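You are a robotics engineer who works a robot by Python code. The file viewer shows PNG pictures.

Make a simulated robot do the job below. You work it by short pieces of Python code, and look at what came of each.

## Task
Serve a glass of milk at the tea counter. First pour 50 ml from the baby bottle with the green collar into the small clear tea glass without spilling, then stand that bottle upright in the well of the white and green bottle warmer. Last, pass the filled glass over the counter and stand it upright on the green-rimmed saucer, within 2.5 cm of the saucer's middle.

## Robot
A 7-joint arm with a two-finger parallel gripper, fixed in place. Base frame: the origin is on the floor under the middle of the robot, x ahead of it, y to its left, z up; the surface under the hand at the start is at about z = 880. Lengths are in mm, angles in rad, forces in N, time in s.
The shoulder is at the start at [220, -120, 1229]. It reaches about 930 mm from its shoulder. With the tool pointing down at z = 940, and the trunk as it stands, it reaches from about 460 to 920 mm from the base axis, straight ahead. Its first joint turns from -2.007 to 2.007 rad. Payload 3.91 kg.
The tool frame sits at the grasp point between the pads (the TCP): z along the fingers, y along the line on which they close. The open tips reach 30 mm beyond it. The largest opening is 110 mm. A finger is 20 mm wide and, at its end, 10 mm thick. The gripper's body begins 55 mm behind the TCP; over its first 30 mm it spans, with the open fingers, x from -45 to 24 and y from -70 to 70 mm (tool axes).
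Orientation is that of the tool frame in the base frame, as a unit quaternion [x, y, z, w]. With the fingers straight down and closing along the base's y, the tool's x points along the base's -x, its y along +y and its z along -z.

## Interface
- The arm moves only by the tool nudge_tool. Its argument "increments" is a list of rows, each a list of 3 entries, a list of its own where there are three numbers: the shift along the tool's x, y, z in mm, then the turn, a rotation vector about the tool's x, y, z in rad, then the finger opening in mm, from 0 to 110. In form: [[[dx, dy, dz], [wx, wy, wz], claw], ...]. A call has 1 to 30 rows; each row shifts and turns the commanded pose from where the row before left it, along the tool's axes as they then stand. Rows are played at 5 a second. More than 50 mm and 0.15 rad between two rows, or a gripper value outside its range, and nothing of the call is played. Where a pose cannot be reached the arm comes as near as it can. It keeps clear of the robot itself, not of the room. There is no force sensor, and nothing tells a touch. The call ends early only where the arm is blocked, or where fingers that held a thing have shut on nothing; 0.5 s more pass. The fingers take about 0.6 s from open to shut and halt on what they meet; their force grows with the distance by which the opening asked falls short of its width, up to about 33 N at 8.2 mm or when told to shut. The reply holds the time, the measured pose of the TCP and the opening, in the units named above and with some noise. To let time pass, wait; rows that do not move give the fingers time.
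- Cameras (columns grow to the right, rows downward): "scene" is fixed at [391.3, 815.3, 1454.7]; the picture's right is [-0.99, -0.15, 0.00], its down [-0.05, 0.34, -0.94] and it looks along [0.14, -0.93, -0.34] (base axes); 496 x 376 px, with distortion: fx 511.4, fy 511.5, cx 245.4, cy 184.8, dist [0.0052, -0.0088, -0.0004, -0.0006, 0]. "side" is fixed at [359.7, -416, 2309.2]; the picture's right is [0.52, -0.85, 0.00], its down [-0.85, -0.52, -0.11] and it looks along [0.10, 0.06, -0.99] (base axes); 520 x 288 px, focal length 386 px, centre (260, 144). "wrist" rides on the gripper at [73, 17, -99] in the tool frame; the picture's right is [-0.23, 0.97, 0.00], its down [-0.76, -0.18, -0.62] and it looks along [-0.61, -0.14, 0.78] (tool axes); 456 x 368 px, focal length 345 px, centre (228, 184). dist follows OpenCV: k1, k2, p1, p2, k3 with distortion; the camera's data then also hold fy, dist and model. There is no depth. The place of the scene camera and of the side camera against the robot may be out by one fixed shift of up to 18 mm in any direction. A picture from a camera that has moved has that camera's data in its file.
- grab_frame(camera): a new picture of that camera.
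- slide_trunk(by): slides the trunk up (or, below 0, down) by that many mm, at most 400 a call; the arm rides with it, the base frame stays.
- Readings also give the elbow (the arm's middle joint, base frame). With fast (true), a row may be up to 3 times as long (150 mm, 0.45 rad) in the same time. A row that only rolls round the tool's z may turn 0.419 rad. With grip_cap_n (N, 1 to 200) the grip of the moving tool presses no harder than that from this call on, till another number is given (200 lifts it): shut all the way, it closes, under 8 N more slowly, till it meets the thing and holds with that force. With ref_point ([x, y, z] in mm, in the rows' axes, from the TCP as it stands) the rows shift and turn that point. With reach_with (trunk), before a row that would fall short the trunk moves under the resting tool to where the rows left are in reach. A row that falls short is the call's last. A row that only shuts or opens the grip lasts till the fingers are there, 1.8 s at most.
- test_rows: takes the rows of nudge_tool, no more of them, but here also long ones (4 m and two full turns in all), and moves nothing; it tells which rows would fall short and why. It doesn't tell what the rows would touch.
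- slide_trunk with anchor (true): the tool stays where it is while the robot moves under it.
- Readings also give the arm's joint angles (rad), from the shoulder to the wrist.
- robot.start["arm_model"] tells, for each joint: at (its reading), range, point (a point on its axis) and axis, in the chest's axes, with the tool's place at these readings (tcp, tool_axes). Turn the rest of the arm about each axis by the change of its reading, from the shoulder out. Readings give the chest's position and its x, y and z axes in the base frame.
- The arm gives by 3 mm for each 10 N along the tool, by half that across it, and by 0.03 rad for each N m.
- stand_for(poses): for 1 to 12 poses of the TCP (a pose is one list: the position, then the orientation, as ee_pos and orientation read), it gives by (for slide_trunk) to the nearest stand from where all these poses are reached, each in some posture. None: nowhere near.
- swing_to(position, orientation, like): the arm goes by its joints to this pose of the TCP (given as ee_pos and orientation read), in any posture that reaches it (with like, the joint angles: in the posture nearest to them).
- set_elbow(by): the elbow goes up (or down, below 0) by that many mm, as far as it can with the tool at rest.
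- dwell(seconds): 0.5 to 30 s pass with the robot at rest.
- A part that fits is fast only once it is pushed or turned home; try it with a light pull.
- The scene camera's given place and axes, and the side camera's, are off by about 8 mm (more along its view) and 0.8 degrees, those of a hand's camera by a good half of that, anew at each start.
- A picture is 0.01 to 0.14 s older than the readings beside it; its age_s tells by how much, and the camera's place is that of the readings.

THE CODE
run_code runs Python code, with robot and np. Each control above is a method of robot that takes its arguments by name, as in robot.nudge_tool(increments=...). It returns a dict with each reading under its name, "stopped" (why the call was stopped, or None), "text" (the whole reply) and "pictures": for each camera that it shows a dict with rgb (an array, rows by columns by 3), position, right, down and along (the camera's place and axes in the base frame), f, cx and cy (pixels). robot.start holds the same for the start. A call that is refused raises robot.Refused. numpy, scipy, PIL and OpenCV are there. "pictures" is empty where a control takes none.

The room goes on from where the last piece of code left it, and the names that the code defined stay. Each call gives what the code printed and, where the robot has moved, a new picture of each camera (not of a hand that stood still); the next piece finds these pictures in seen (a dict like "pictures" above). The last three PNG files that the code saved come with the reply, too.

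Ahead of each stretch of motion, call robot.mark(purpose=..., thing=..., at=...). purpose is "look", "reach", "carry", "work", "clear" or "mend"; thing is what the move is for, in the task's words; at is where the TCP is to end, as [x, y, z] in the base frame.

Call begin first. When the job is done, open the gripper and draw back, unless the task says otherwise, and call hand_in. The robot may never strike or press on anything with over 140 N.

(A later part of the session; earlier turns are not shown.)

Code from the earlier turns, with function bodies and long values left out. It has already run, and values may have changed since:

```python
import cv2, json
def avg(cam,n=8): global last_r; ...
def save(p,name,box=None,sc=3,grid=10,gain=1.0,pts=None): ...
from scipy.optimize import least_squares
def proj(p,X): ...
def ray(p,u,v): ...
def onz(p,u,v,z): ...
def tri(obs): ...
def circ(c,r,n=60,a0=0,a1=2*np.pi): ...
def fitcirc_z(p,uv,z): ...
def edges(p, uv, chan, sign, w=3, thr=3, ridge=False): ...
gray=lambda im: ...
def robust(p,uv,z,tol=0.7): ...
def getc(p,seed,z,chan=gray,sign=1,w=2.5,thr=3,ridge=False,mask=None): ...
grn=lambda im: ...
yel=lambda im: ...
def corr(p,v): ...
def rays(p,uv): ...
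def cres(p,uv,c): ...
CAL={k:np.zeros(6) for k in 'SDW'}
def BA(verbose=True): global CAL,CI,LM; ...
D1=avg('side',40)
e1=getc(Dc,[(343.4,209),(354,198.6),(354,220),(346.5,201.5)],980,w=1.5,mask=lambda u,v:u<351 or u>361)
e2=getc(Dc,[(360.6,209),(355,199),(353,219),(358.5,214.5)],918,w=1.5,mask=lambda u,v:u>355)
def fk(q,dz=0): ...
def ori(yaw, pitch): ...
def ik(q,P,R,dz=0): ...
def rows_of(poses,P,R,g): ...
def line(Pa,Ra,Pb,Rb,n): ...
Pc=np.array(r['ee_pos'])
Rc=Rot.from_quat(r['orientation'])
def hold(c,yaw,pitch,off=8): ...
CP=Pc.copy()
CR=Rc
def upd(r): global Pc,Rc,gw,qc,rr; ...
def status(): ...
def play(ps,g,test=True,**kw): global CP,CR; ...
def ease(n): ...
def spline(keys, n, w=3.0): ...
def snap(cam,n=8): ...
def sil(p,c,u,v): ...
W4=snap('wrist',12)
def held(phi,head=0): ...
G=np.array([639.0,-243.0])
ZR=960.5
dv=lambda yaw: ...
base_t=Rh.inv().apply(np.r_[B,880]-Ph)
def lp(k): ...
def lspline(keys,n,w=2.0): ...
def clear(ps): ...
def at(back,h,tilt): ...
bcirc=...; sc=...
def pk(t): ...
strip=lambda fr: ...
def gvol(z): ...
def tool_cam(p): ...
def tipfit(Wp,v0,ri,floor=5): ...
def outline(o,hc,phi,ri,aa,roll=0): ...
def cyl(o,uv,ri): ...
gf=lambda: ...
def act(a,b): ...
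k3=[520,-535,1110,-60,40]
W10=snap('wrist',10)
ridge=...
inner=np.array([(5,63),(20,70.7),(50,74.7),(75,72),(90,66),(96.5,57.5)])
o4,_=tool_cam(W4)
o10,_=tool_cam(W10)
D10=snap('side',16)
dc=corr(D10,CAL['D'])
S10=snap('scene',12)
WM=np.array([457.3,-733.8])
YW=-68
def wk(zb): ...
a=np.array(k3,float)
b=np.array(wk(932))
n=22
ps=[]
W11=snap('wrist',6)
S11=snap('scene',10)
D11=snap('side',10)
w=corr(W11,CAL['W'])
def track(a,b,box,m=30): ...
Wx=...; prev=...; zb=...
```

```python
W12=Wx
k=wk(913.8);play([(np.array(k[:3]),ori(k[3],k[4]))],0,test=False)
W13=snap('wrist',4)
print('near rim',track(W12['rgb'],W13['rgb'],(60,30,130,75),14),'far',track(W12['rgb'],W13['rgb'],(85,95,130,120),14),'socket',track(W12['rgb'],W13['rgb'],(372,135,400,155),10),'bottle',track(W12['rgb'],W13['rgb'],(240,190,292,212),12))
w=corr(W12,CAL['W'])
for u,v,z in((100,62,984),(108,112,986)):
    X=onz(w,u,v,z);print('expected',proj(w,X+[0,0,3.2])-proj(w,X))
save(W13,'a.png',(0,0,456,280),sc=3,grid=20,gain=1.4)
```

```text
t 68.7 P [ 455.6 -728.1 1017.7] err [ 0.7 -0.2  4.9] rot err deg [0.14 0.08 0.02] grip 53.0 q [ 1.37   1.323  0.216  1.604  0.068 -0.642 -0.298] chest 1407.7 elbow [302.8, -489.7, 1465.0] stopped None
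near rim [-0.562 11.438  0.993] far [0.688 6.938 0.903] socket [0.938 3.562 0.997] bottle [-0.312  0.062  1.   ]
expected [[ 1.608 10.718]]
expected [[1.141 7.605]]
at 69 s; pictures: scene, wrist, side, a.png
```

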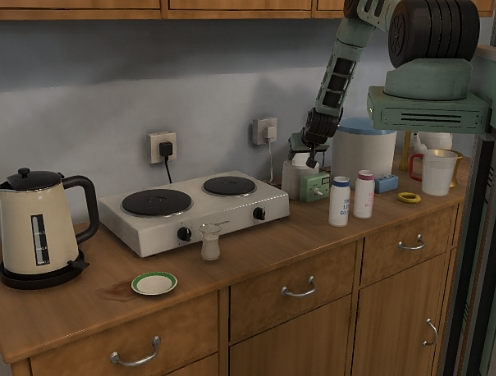

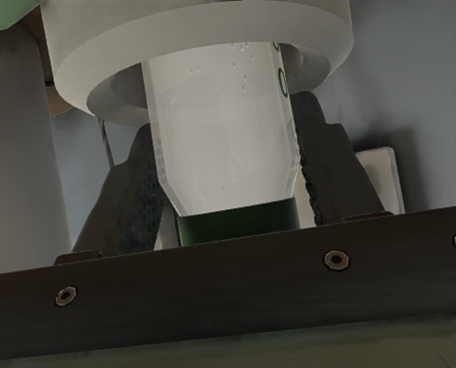

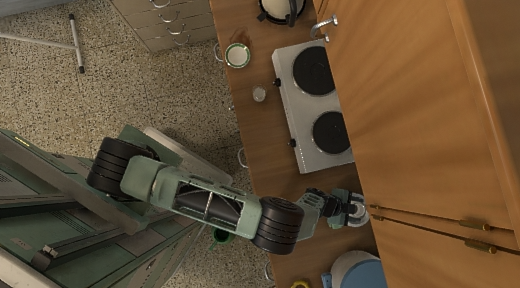

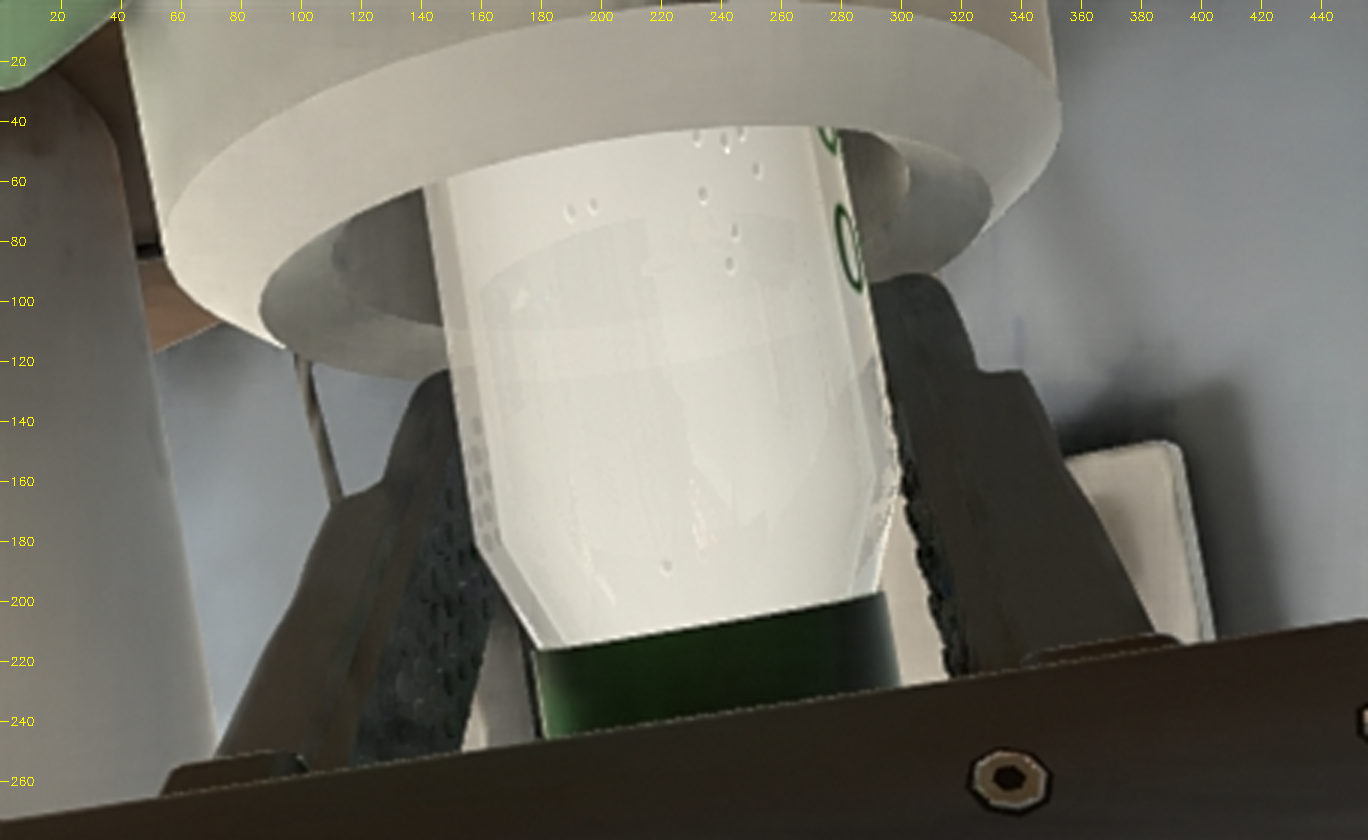

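```python
rid13=np.array([(260,310),(280,268),(340,222),(420,189),(520,157),(620,135),(720,125),(840,129),(930,150),(975,175),(991,205),(940,272),(400,378),(330,365),(280,342)])/3-.5
rid11=np.array([(237,157),(258,102),(310,52),(380,12),(966,68),(945,22),(940,135),(880,185),(420,279),(330,260),(262,217)])/3-.5
w13=corr(W13,CAL['W']);w11=corr(W11,CAL['W']);w10=corr(W10,CAL['W'])
so=least_squares(lambda c:np.r_[cres(w13,rid13,c),cres(w11,rid11,c),cres(w10,ridge,c)],[*WM,986,45]);print(so.x,np.std(so.fun))
for rad in(43,44,45,46):
    so=least_squares(lambda c:cres(w13,rid13,np.r_[c,rad]),[*WM,986]);print(rad,so.x,np.std(so.fun))
_,Rt=tool_cam(W13);Pt=W13['position']-Rt.apply([73,17,-99]);print('tcp',Pt,'tip',Pt+Rt.apply([10,32,30]),'base',Pt+Rt.apply(base_t))
dd=corr(D1,CAL['D'])
for zt in(978,981,984):
    c1,r1=fitcirc_z(dd,e1,zt);print(c1,r1,[(z,np.linalg.norm(np.array([onz(dd,u,v,z) for u,v in e2])[:,:2]-c1[:2],axis=1).mean().round(1)) for z in(905,910,915,920,925)])
```

```text
[ 457.149 -741.386  985.336   46.579] 1.1320627332172646
43 [ 455.074 -731.948  988.236] 0.616896871942743
44 [ 455.739 -734.824  987.348] 0.6168968654247057
45 [ 456.403 -737.7    986.461] 0.6168968680948569
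46 [ 457.068 -740.576  985.573] 0.6168968685589419
tcp [ 455.32  -728.031 1015.54 ] tip [ 491.061 -731.38   988.421] base [ 457.355 -733.881  916.537]
[ 456.424 -735.254  978.   ] 37.08630489950759 [(905, np.float64(41.0)), (910, np.float64(39.9)), (915, np.float64(38.8)), (920, np.float64(37.7)), (925, np.float64(36.7))]
[ 456.199 -734.521  981.   ] 37.00215437423918 [(905, np.float64(41.6)), (910, np.float64(40.5)), (915, np.float64(39.4)), (920, np.float64(38.3)), (925, np.float64(37.3))]
[ 455.973 -733.788  984.   ] 36.91800384897556 [(905, np.float64(42.2)), (910, np.float64(41.1)), (915, np.float64(40.0)), (920, np.float64(38.9)), (925, np.float64(37.8))]
at 69 s; pictures: none, as the robot has not moved
```

```python
k=wk(910.8);play([(np.array(k[:3]),ori(k[3],k[4]))],0,test=False)
W14=snap('wrist',4)
print('near rim',track(W13['rgb'],W14['rgb'],(60,40,130,85),14),'far',track(W13['rgb'],W14['rgb'],(85,100,125,126),14),'socket',track(W13['rgb'],W14['rgb'],(372,138,400,158),10),'bottle',track(W13['rgb'],W14['rgb'],(240,190,292,212),12))
save(W14,'a.png',(0,0,456,280),sc=3,grid=20,gain=1.4)
```

```text
t 69.2 P [ 454.1 -727.9 1013.5] err [-0.8  0.   3.7] rot err deg [0.14 0.08 0.02] grip 53.0 q [ 1.37   1.332  0.215  1.597  0.066 -0.644 -0.297] chest 1407.8 elbow [305.7, -490.6, 1461.5] stopped None
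near rim [ 1.688 11.562  0.994] far [1.812 7.438 0.934] socket [1.188 4.188 0.994] bottle [-0.312  0.062  1.   ]
at 69 s; pictures: scene, wrist, side, a.png
```

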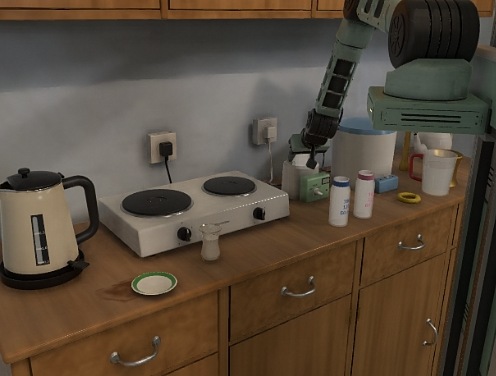

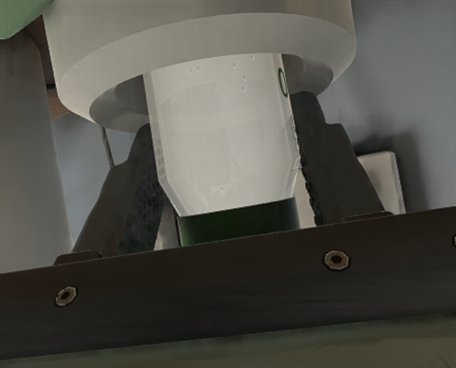

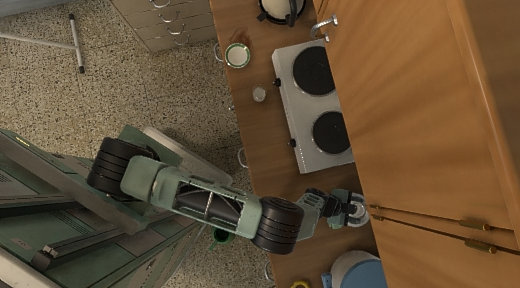

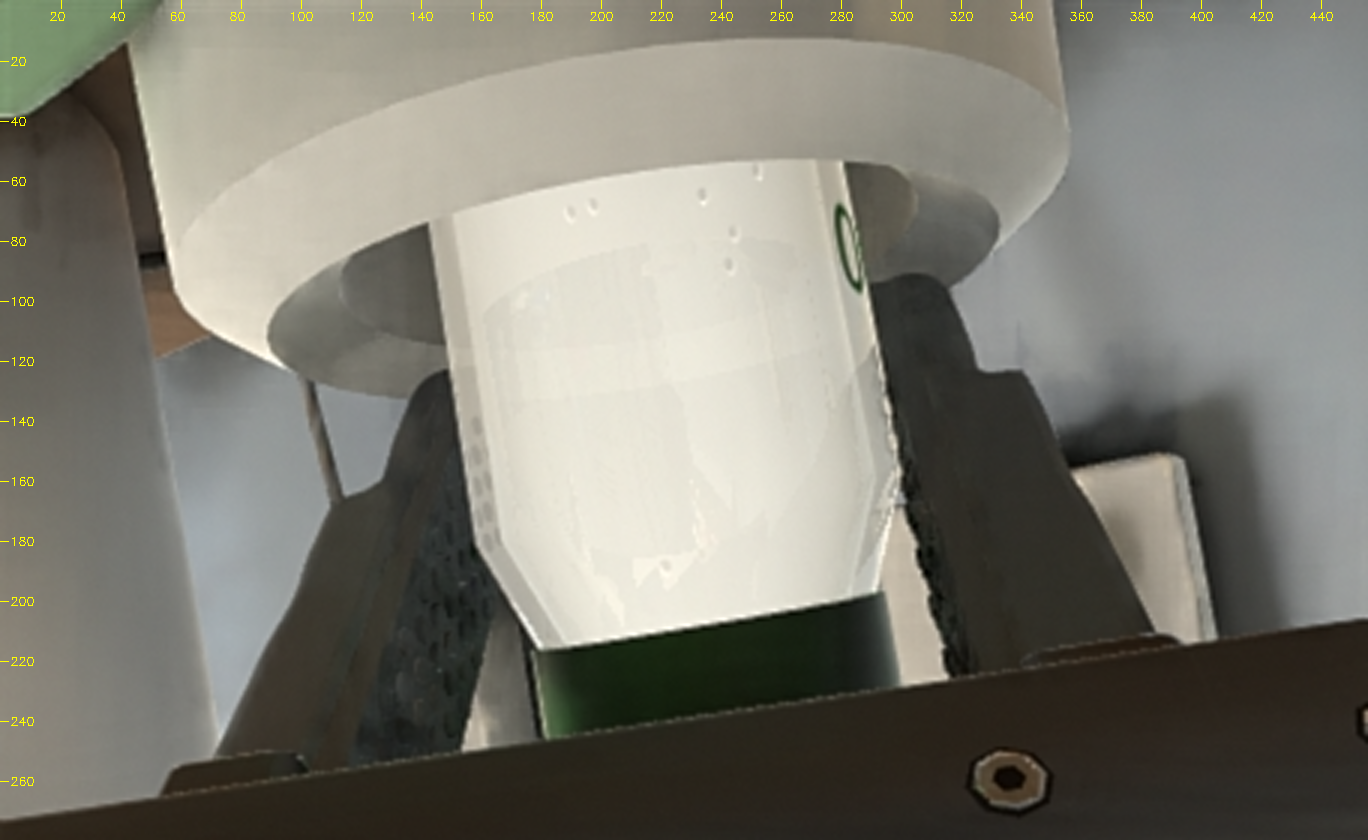

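```python
in14=np.array([(341,290),(352,315),(390,337),(440,345),(917,205),(908,178),(895,238),(865,260)])/3-.5
rid14=np.array([(268,333),(290,292),(350,250),(430,221),(540,189),(640,171),(740,160),(840,160),(940,178),(999,228),(955,288),(405,397),(330,385),(285,362)])/3-.5
w14=corr(W14,CAL['W'])
so=least_squares(lambda c:np.r_[cres(w14,rid14,np.r_[c[:3],44.5]),cres(w14,in14,np.r_[c[:2],c[3:]])],[*WM,986,979,37]);print(so.x,np.std(so.fun))
_,Rt=tool_cam(W14);Pt=W14['position']-Rt.apply([73,17,-99]);c=so.x
gaps=[]
for t in([10,33,30],[10,36.5,27],[10,-33,30],[10,-36.5,27]):
    X=Pt+Rt.apply(t);rad=np.linalg.norm(X[:2]-c[:2]);gaps.append(X[2]-np.interp(rad,[c[4],44.5],[c[3],c[2]]));print(t,rad.round(1),X[2].round(1),gaps[-1].round(1))
if min(gaps)>4.5:
    k=wk(907.3);play([(np.array(k[:3]),ori(k[3],k[4]))],0,test=False)
    W15=snap('wrist',4)
    print('near rim',track(W14['rgb'],W15['rgb'],(65,50,130,95),16),'far',track(W14['rgb'],W15['rgb'],(85,105,122,133),14),'socket',track(W14['rgb'],W15['rgb'],(372,142,400,162),10),'bottle',track(W14['rgb'],W15['rgb'],(240,190,292,212),12))
    save(W15,'a.png',(0,0,456,280),sc=3,grid=20,gain=1.4)
```

```text
[ 455.406 -736.412  987.949  981.741   36.057] 0.6412172344627253
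[10, 33, 30] 35.9 986.3 4.6
[10, 36.5, 27] 38.9 988.2 4.4
[10, -33, 30] 32.3 986.6 4.8
[10, -36.5, 27] 35.2 988.5 6.8
at 69 s; pictures: none, as the robot has not moved
```

```python
k=wk(907.8);play([(np.array(k[:3])+[-1,-.4,0],ori(k[3],k[4]))],0,test=False)
W15=snap('wrist',4)
print('near rim',track(W14['rgb'],W15['rgb'],(65,50,130,95),16),'far',track(W14['rgb'],W15['rgb'],(85,105,122,133),14),'socket',track(W14['rgb'],W15['rgb'],(372,142,400,162),10),'bottle',track(W14['rgb'],W15['rgb'],(240,190,292,212),12))
save(W15,'a.png',(0,0,456,280),sc=3,grid=20,gain=1.4)
```

```text
t 69.8 P [ 456.1 -726.8 1011.4] err [2.2 1.5 4.6] rot err deg [0.14 0.08 0.02] grip 53.0 q [ 1.37   1.337  0.215  1.592  0.063 -0.646 -0.295] chest 1407.8 elbow [301.6, -490.2, 1459.4] stopped None
near rim [1.438 8.562 0.997] far [2.312 5.812 0.955] socket [1.312 2.562 0.993] bottle [-0.312  0.062  1.   ]
at 70 s; pictures: scene, wrist, side, a.png
```

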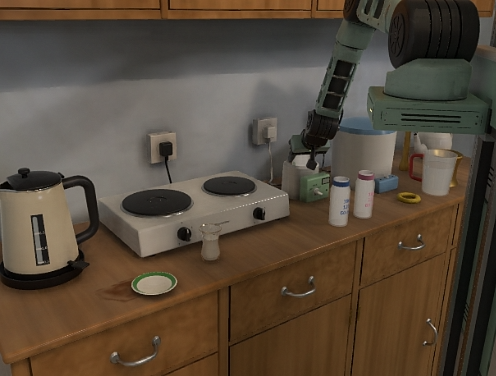

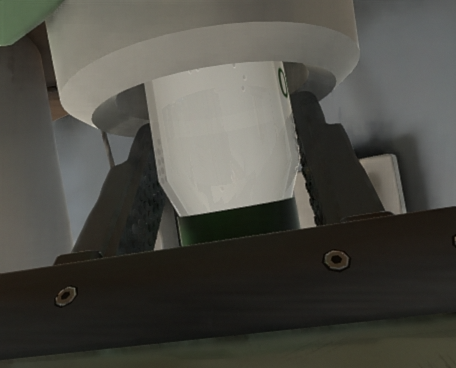

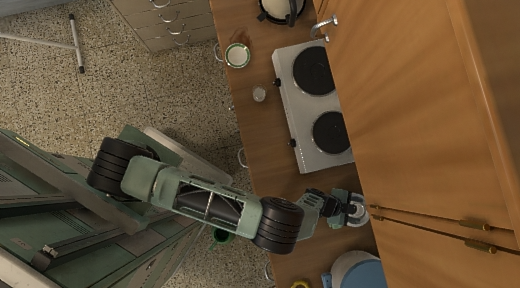

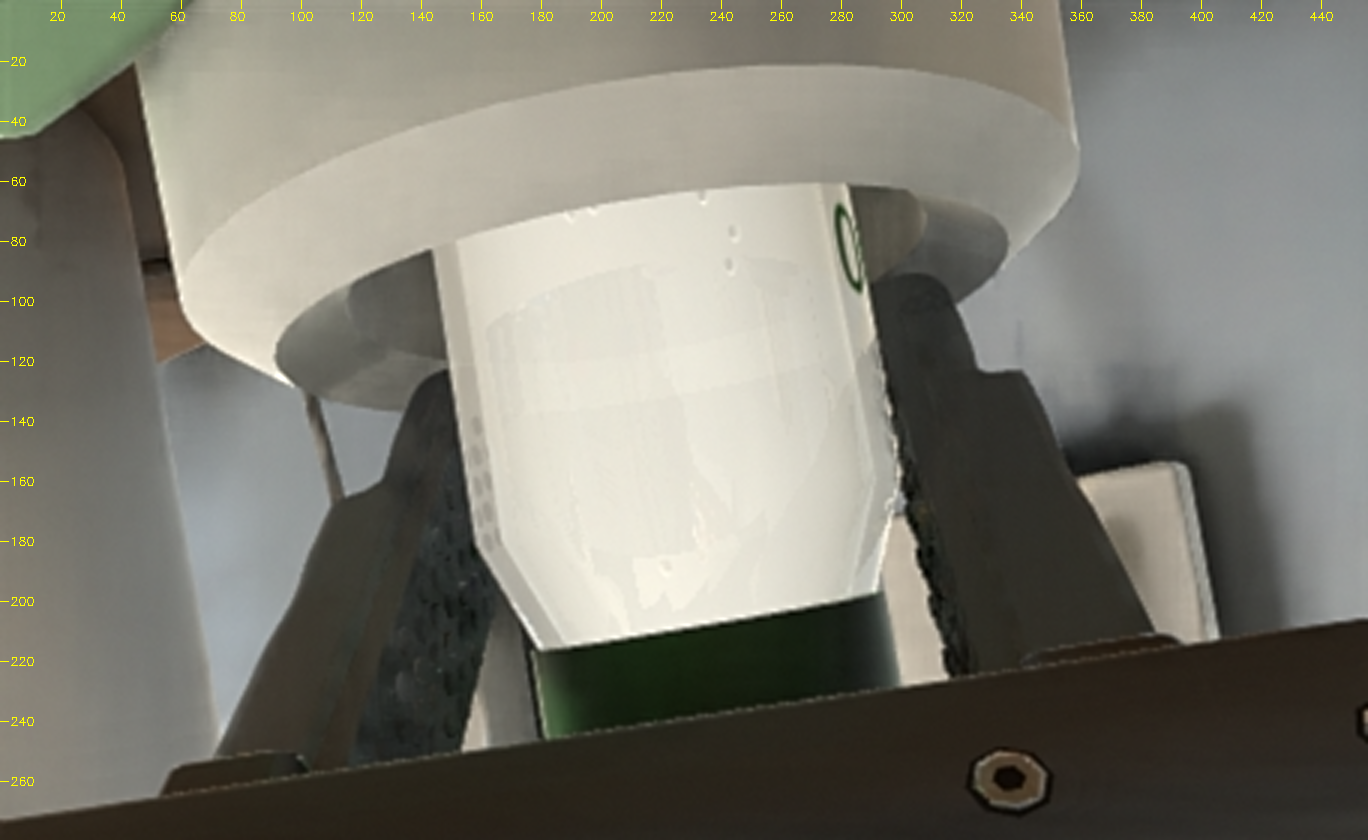

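```python
robot.mark(purpose='clear',thing='baby bottle with the green collar',at=[437,-682,1085])
play([(CP,CR)]*3,[52,55,58.5],test=False)
W16=snap('wrist',6)
print('rim',track(W15['rgb'],W16['rgb'],(65,55,130,100),16),'bottle',track(W15['rgb'],W16['rgb'],(240,190,292,212),70))
save(W16,'a.png',(0,0,456,280),sc=3,grid=20,gain=1.4)
```

```text
t 71.0 P [ 455.7 -727.1 1011.4] err [1.8 1.2 4.6] rot err deg [ 0.32 -0.42 -0.2 ] grip 58.9 q [ 1.37   1.339  0.213  1.593  0.061 -0.653 -0.295] chest 1407.8 elbow [301.6, -490.2, 1459.4] stopped None
rim [-0.438  0.562  0.994] bottle [-3.312 -2.812  0.999]
at 71 s; pictures: scene, wrist, side, a.png
```

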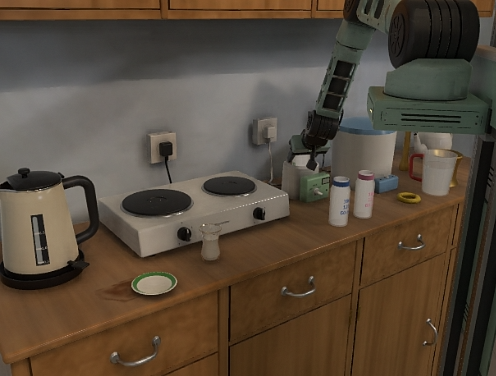

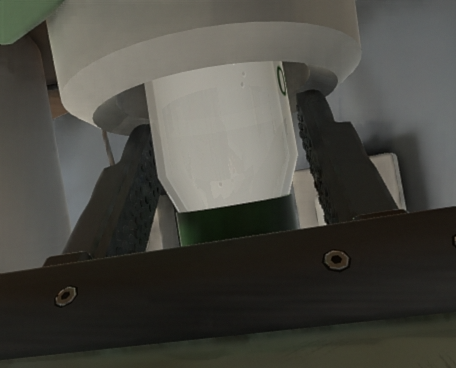

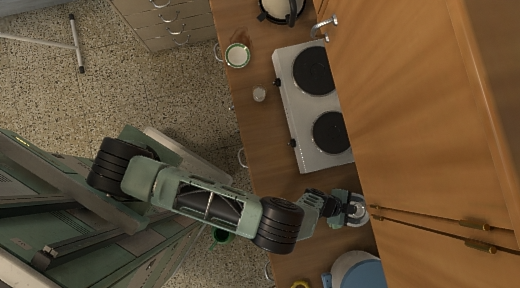

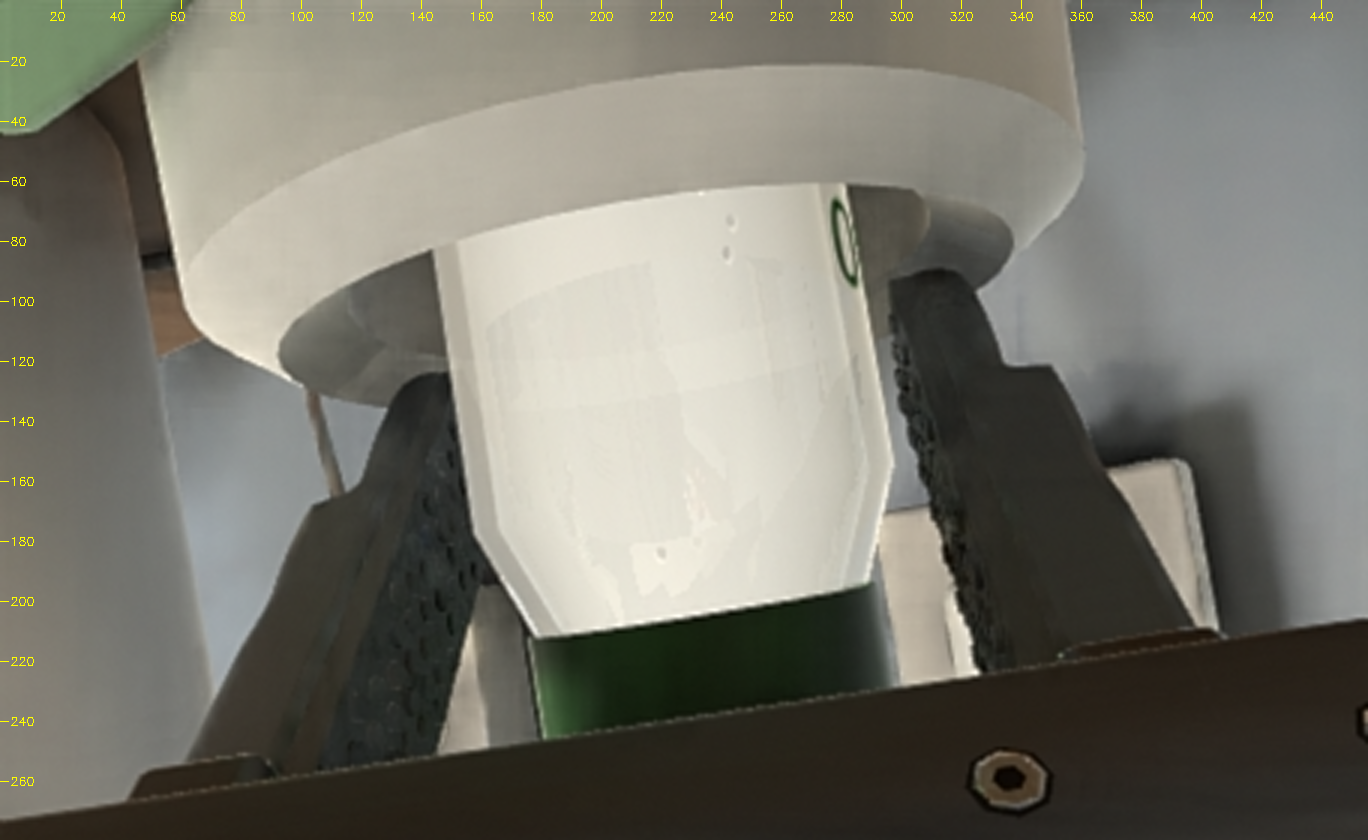

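```python
Pgg,Rgg=hold([*G,923.5],-16,35,off=8)
kp=[*(Pgg-50*Rgg.apply([0,0,1])+[0,0,6]),-16,36]
keys=[[*CP,YW,40.2],[*(CP+[0,0,35]-16*dv(YW)),YW,40.2],[*(CP+[0,0,76]-62*dv(YW)),YW,40.2],[495,-480,1092,-50,40],[560,-275,1030,-24,38],kp]
ps=spline(keys,28,w=2)
g=[58.5,58.5,62,70,76]+[76]*23
print(np.array([p for p,r in ps]).round().T)
print([c[1] for c in clear(ps)])
cam=np.array([p+r.apply([90,17,-105]) for p,r in ps]);print(np.c_[np.linalg.norm(cam[:,:2]-[336,-516],axis=1),cam[:,2]].round().T)
print(max(np.linalg.norm(r_[0]) for r_ in rows_of(ps,CP,CR,g)))
robot.mark(purpose='reach',thing='filled tea glass',at=Pgg.tolist())
play(ps,g)
W17=snap('wrist',12);S17=snap('scene',12);w=corr(W17,CAL['W'])
save(W17,'a.png',(90,0,380,230),sc=5,grid=10,gain=1.5,pts=np.vstack([proj(w,circ([*G,ZR],25.5)),proj(w,circ([*G,937],17.6))]))
save(S17,'b.png',(185,130,385,275),sc=7,gain=1.4)
```

```text
[[ 454.  453.  452.  449.  446.  438.  431.  432.  437.  446.  458.  472.  486.  497.  507.  516.  525.  534.  543.  551.  559.  567.  575.  581.
   586.  590.  593.  593.]
 [-728. -726. -723. -717. -709. -695. -678. -657. -632. -604. -573. -540. -506. -474. -440. -407. -374. -344. -317. -294. -276. -263. -252. -243.
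  -237. -233. -231. -230.]
 [1009. 1015. 1024. 1036. 1049. 1067. 1081. 1084. 1087. 1089. 1090. 1091. 1092. 1092. 1089. 1083. 1075. 1064. 1053. 1042. 1031. 1019. 1004.  990.
   978.  970.  965.  963.]]
[435, 435, 434, 432, 429, 426, 418, 402, 381, 356, 328, 299, 267, 235, 202, 168, 136, 106, 82, 62, 47, 34, 21, 12, 7, 3, 8, 9]
[[ 112.  111.  107.  102.   94.   80.   65.   59.   63.   78.  100.  126.  153.  179.  205.  231.  256.  279.  299.  316.  329.  339.  347.  354.
   358.  362.  364.  364.]
 [1008. 1014. 1023. 1035. 1048. 1066. 1080. 1083. 1086. 1088. 1089. 1090. 1091. 1090. 1087. 1081. 1072. 1061. 1049. 1037. 1025. 1012.  996.  981.
   968.  959.  954.  952.]]
36.25068220379763
t 76.9 P [ 591.9 -228.2  965.4] err [-1.4  1.7  2.6] rot err deg [0.32 0.28 0.08] grip 76.2 q [ 0.78   1.613  0.326  2.215 -0.185 -1.489 -0.559] chest 1410.0 elbow [497.8, -378.2, 1357.8] stopped None
at 77 s; pictures: scene, wrist, side, a.png, b.png
```

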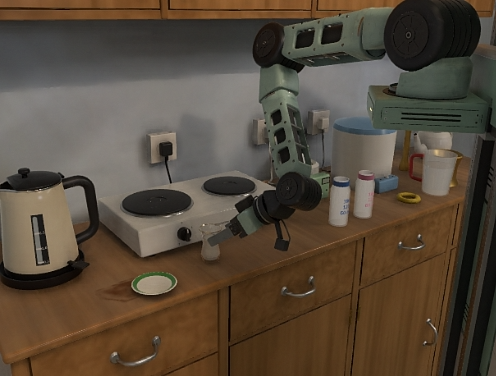

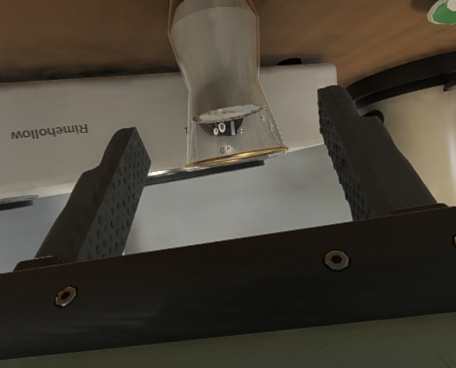

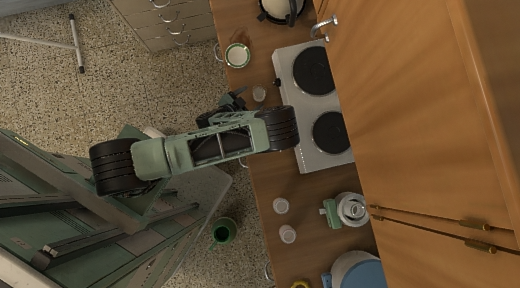

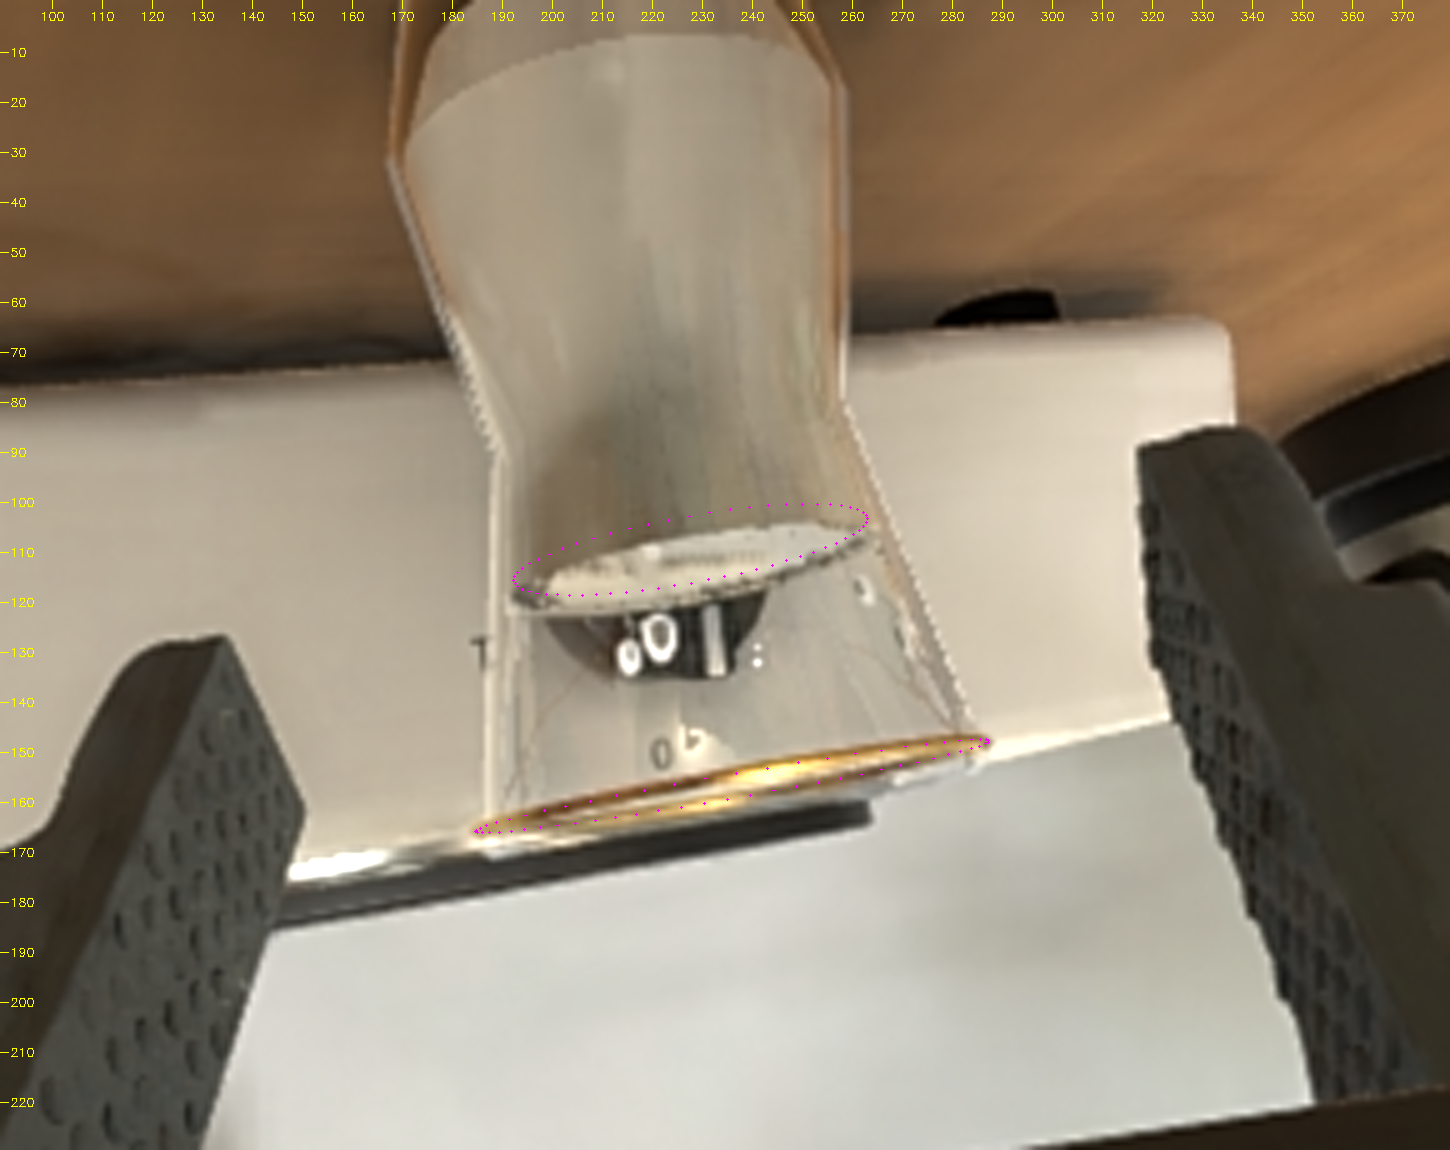

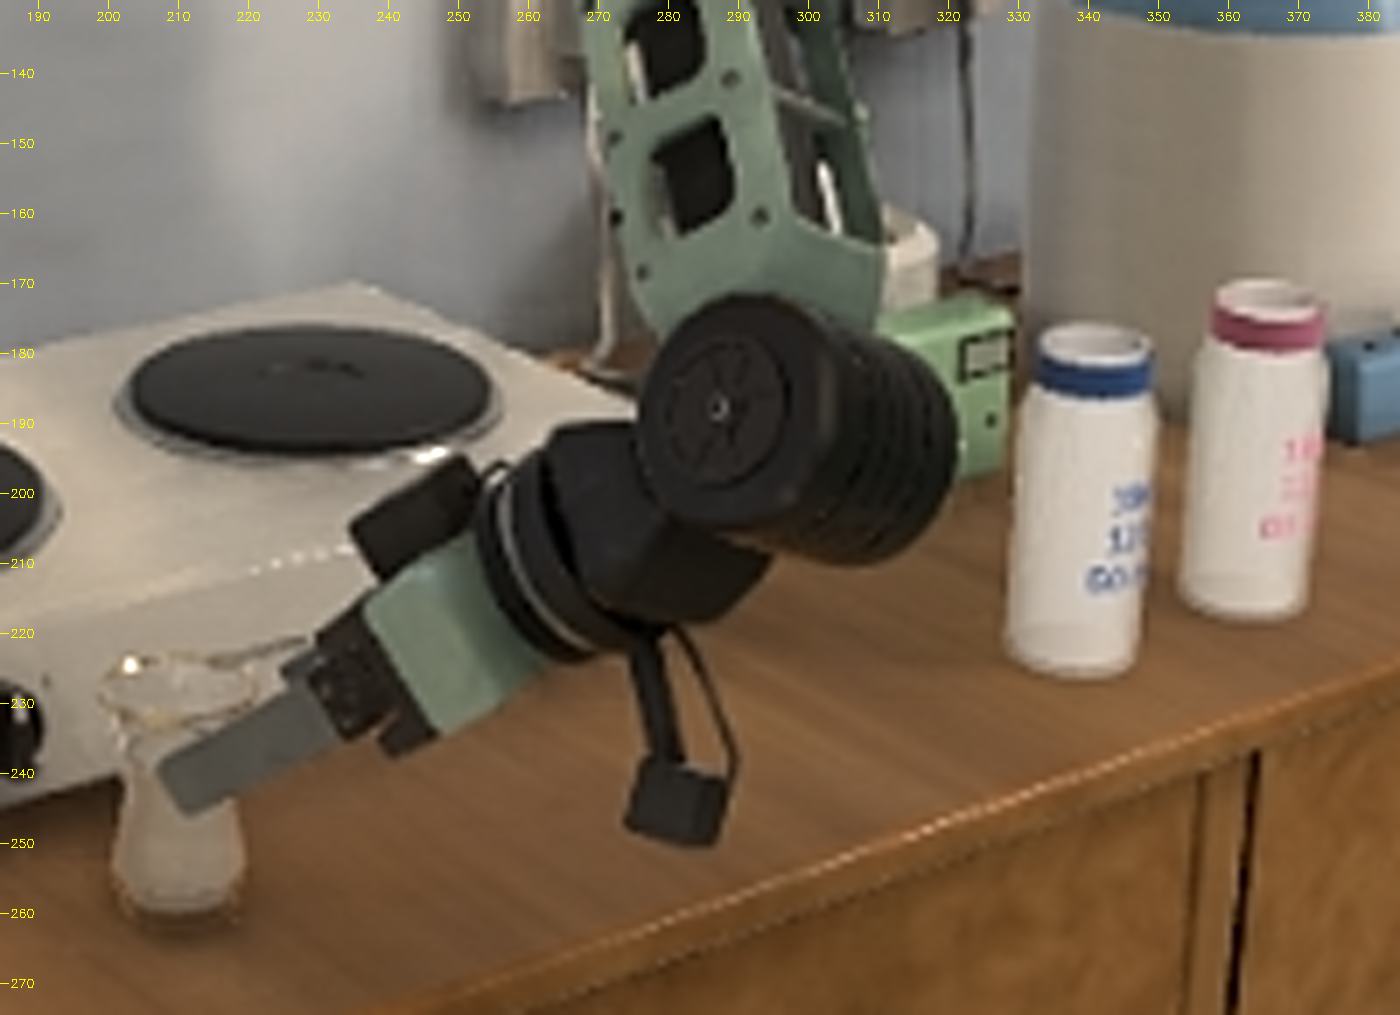

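```python
def tcp_of(Wp):
    _,Rt=tool_cam(Wp); return Wp['position']-Rt.apply([73,17,-99]),Rt
Pt,Rt=tcp_of(W17);er=Pt-CP;print(er)
print([sil(w,G,*q) for q in[(167,32),(188,91),(259.5,17),(259,80),(171,30),(255,17),(192.5,119),(263.5,106.5)]],gvol(938.8))
kg2=[*(Pgg-0.7*er),-16,35]
play(spline([kp,kg2],6),[76,74,70,66,62,58])
W18=snap('wrist',6)
play([(CP,CR)],0,test=False,grip_cap_n=12)
W19=snap('wrist',8);S19=snap('scene',8);w=corr(W19,CAL['W'])
print(tcp_of(W19)[0]-CP)
save(np.hstack([W18['rgb'][:280,100:350],W19['rgb'][:280,100:350]]),'a.png',sc=3,grid=20,gain=1.5)
save(S19,'b.png',(170,190,300,285),sc=9,gain=1.4)
```

```text
[-0.223  1.206  3.125]
[(-22.6, np.float64(895.4)), (-17.55, np.float64(924.8)), (22.86, np.float64(896.7)), (17.61, np.float64(925.8)), (-20.54, np.float64(894.6)), (20.76, np.float64(896.0)), (-17.75, np.float64(938.6)), (17.61, np.float64(938.8))] 51.83453803417081
t 78.5 P [ 632.6 -241.7  927.4] err [-0.3  0.3  1.5] rot err deg [-0.19  0.17 -0.1 ] grip 58.1 q [ 0.759  1.667  0.337  2.028 -0.199 -1.374 -0.541] chest 1409.6 elbow [500.0, -372.3, 1339.8] stopped None
t 80.7 P [ 632.2 -241.7  928.8] err [-0.7  0.3  2.9] rot err deg [-0.04  0.16 -0.05] grip 39.5 q [ 0.761  1.667  0.333  2.028 -0.202 -1.375 -0.538] chest 1409.6 elbow [503.9, -372.3, 1335.4] stopped None
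[-1.343 -0.064 -0.062]
at 81 s; pictures: scene, wrist, side, a.png, b.png
```

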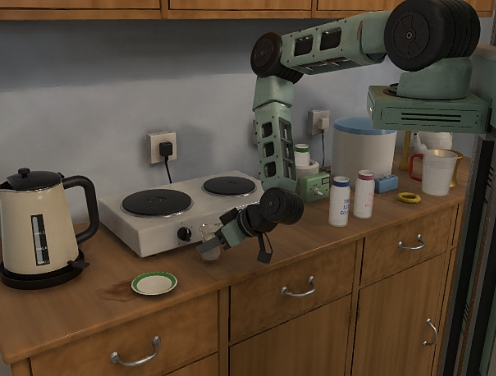

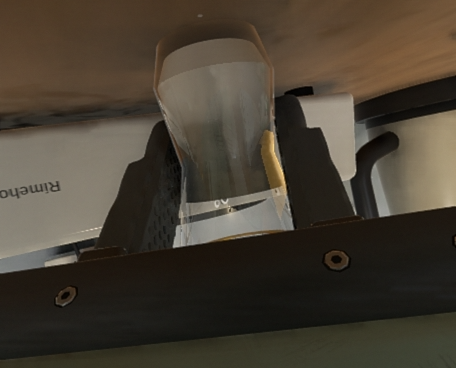

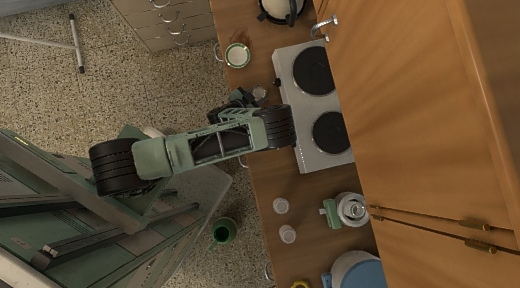

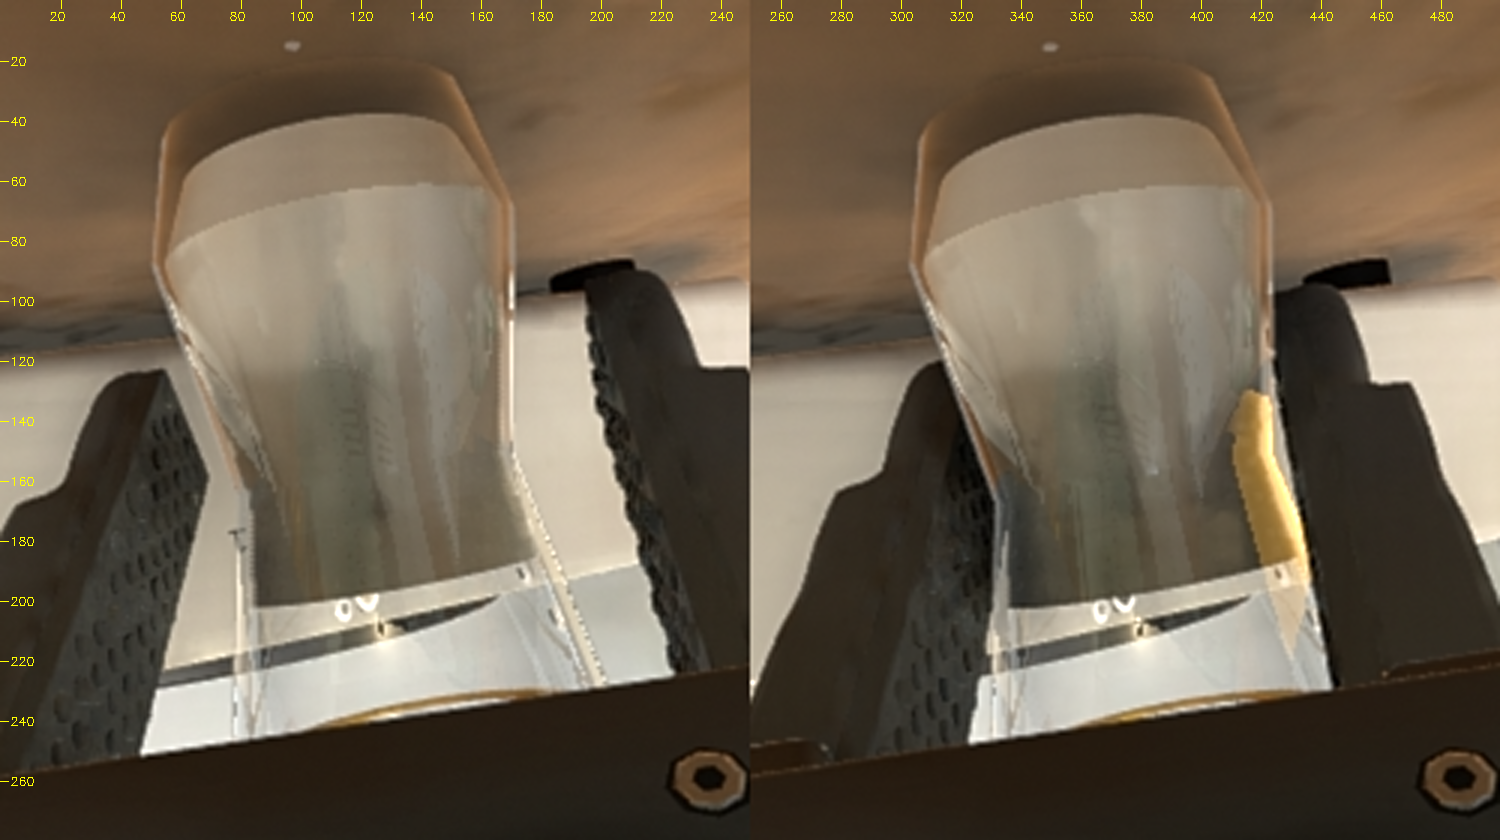

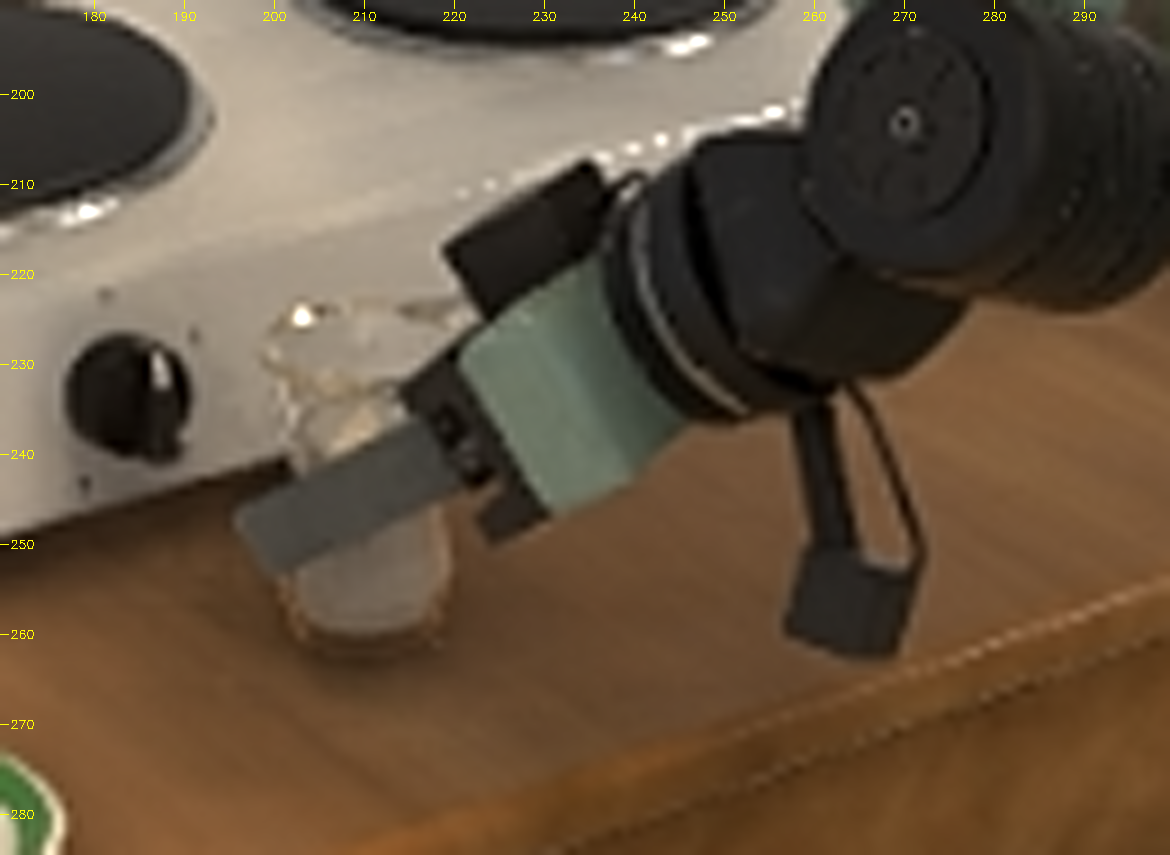

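```python
SA=np.array([727.0,-91.5])
gb_t=CR.inv().apply(np.r_[G,880]-(CP+[-.7,.2,0]));gb_t[1]=0;print(gb_t)   # base, relative to the commanded pose
def gk(xy,zb,yaw):
    R=ori(yaw,35); return np.r_[xy,zb]-R.apply(gb_t),R
G0=(CP+CR.apply(gb_t))[:2];n=22;ps=[];cs=lambda x:(1-np.cos(np.pi*np.clip(x,0,1)))/2
for t in np.linspace(0,1,n+1)[1:]:
    sx=cs((t-.14)/.72); ps.append(gk(G0+(SA-G0)*sx,880+38*cs(t/.32)-23*cs((t-.7)/.3),-16+10*sx))
robot.mark(purpose='carry',thing='filled tea glass, to the green-rimmed saucer',at=gk(SA,884,-6)[0].tolist())
play(ps,0)
W20=snap('wrist',10);S20=snap('scene',10);D20=snap('side',8);w=corr(W20,CAL['W']);print(tcp_of(W20)[0]-CP)
print('glass',track(W19['rgb'],W20['rgb'],(175,30,255,85),15))
save(W20,'a.png',(0,0,456,280),sc=3,grid=20,gain=1.5,pts=np.vstack([proj(w,circ([*SA,893.6],48)),proj(w,circ([*SA,888.8],37.4))]))
save(S20,'b.png',(110,215,230,310),sc=9,gain=1.4)
save(D20,'c.png',(200,30,270,90),sc=12,gain=1.4)
```

```text
[33.643  0.    31.979]
t 85.6 P [719.6 -92.5 943.3] err [-0.5 -1.7  2.4] rot err deg [-0.19  0.28 -0.1 ] grip 39.5 q [ 0.471  1.674  0.548  1.899  0.007 -1.285 -0.684] chest 1408.4 elbow [562.2, -270.7, 1337.5] stopped None
[0.507 0.697 1.474]
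glass [-12.938 -15.312   0.531]
at 86 s; pictures: scene, wrist, side, a.png, b.png, c.png
```

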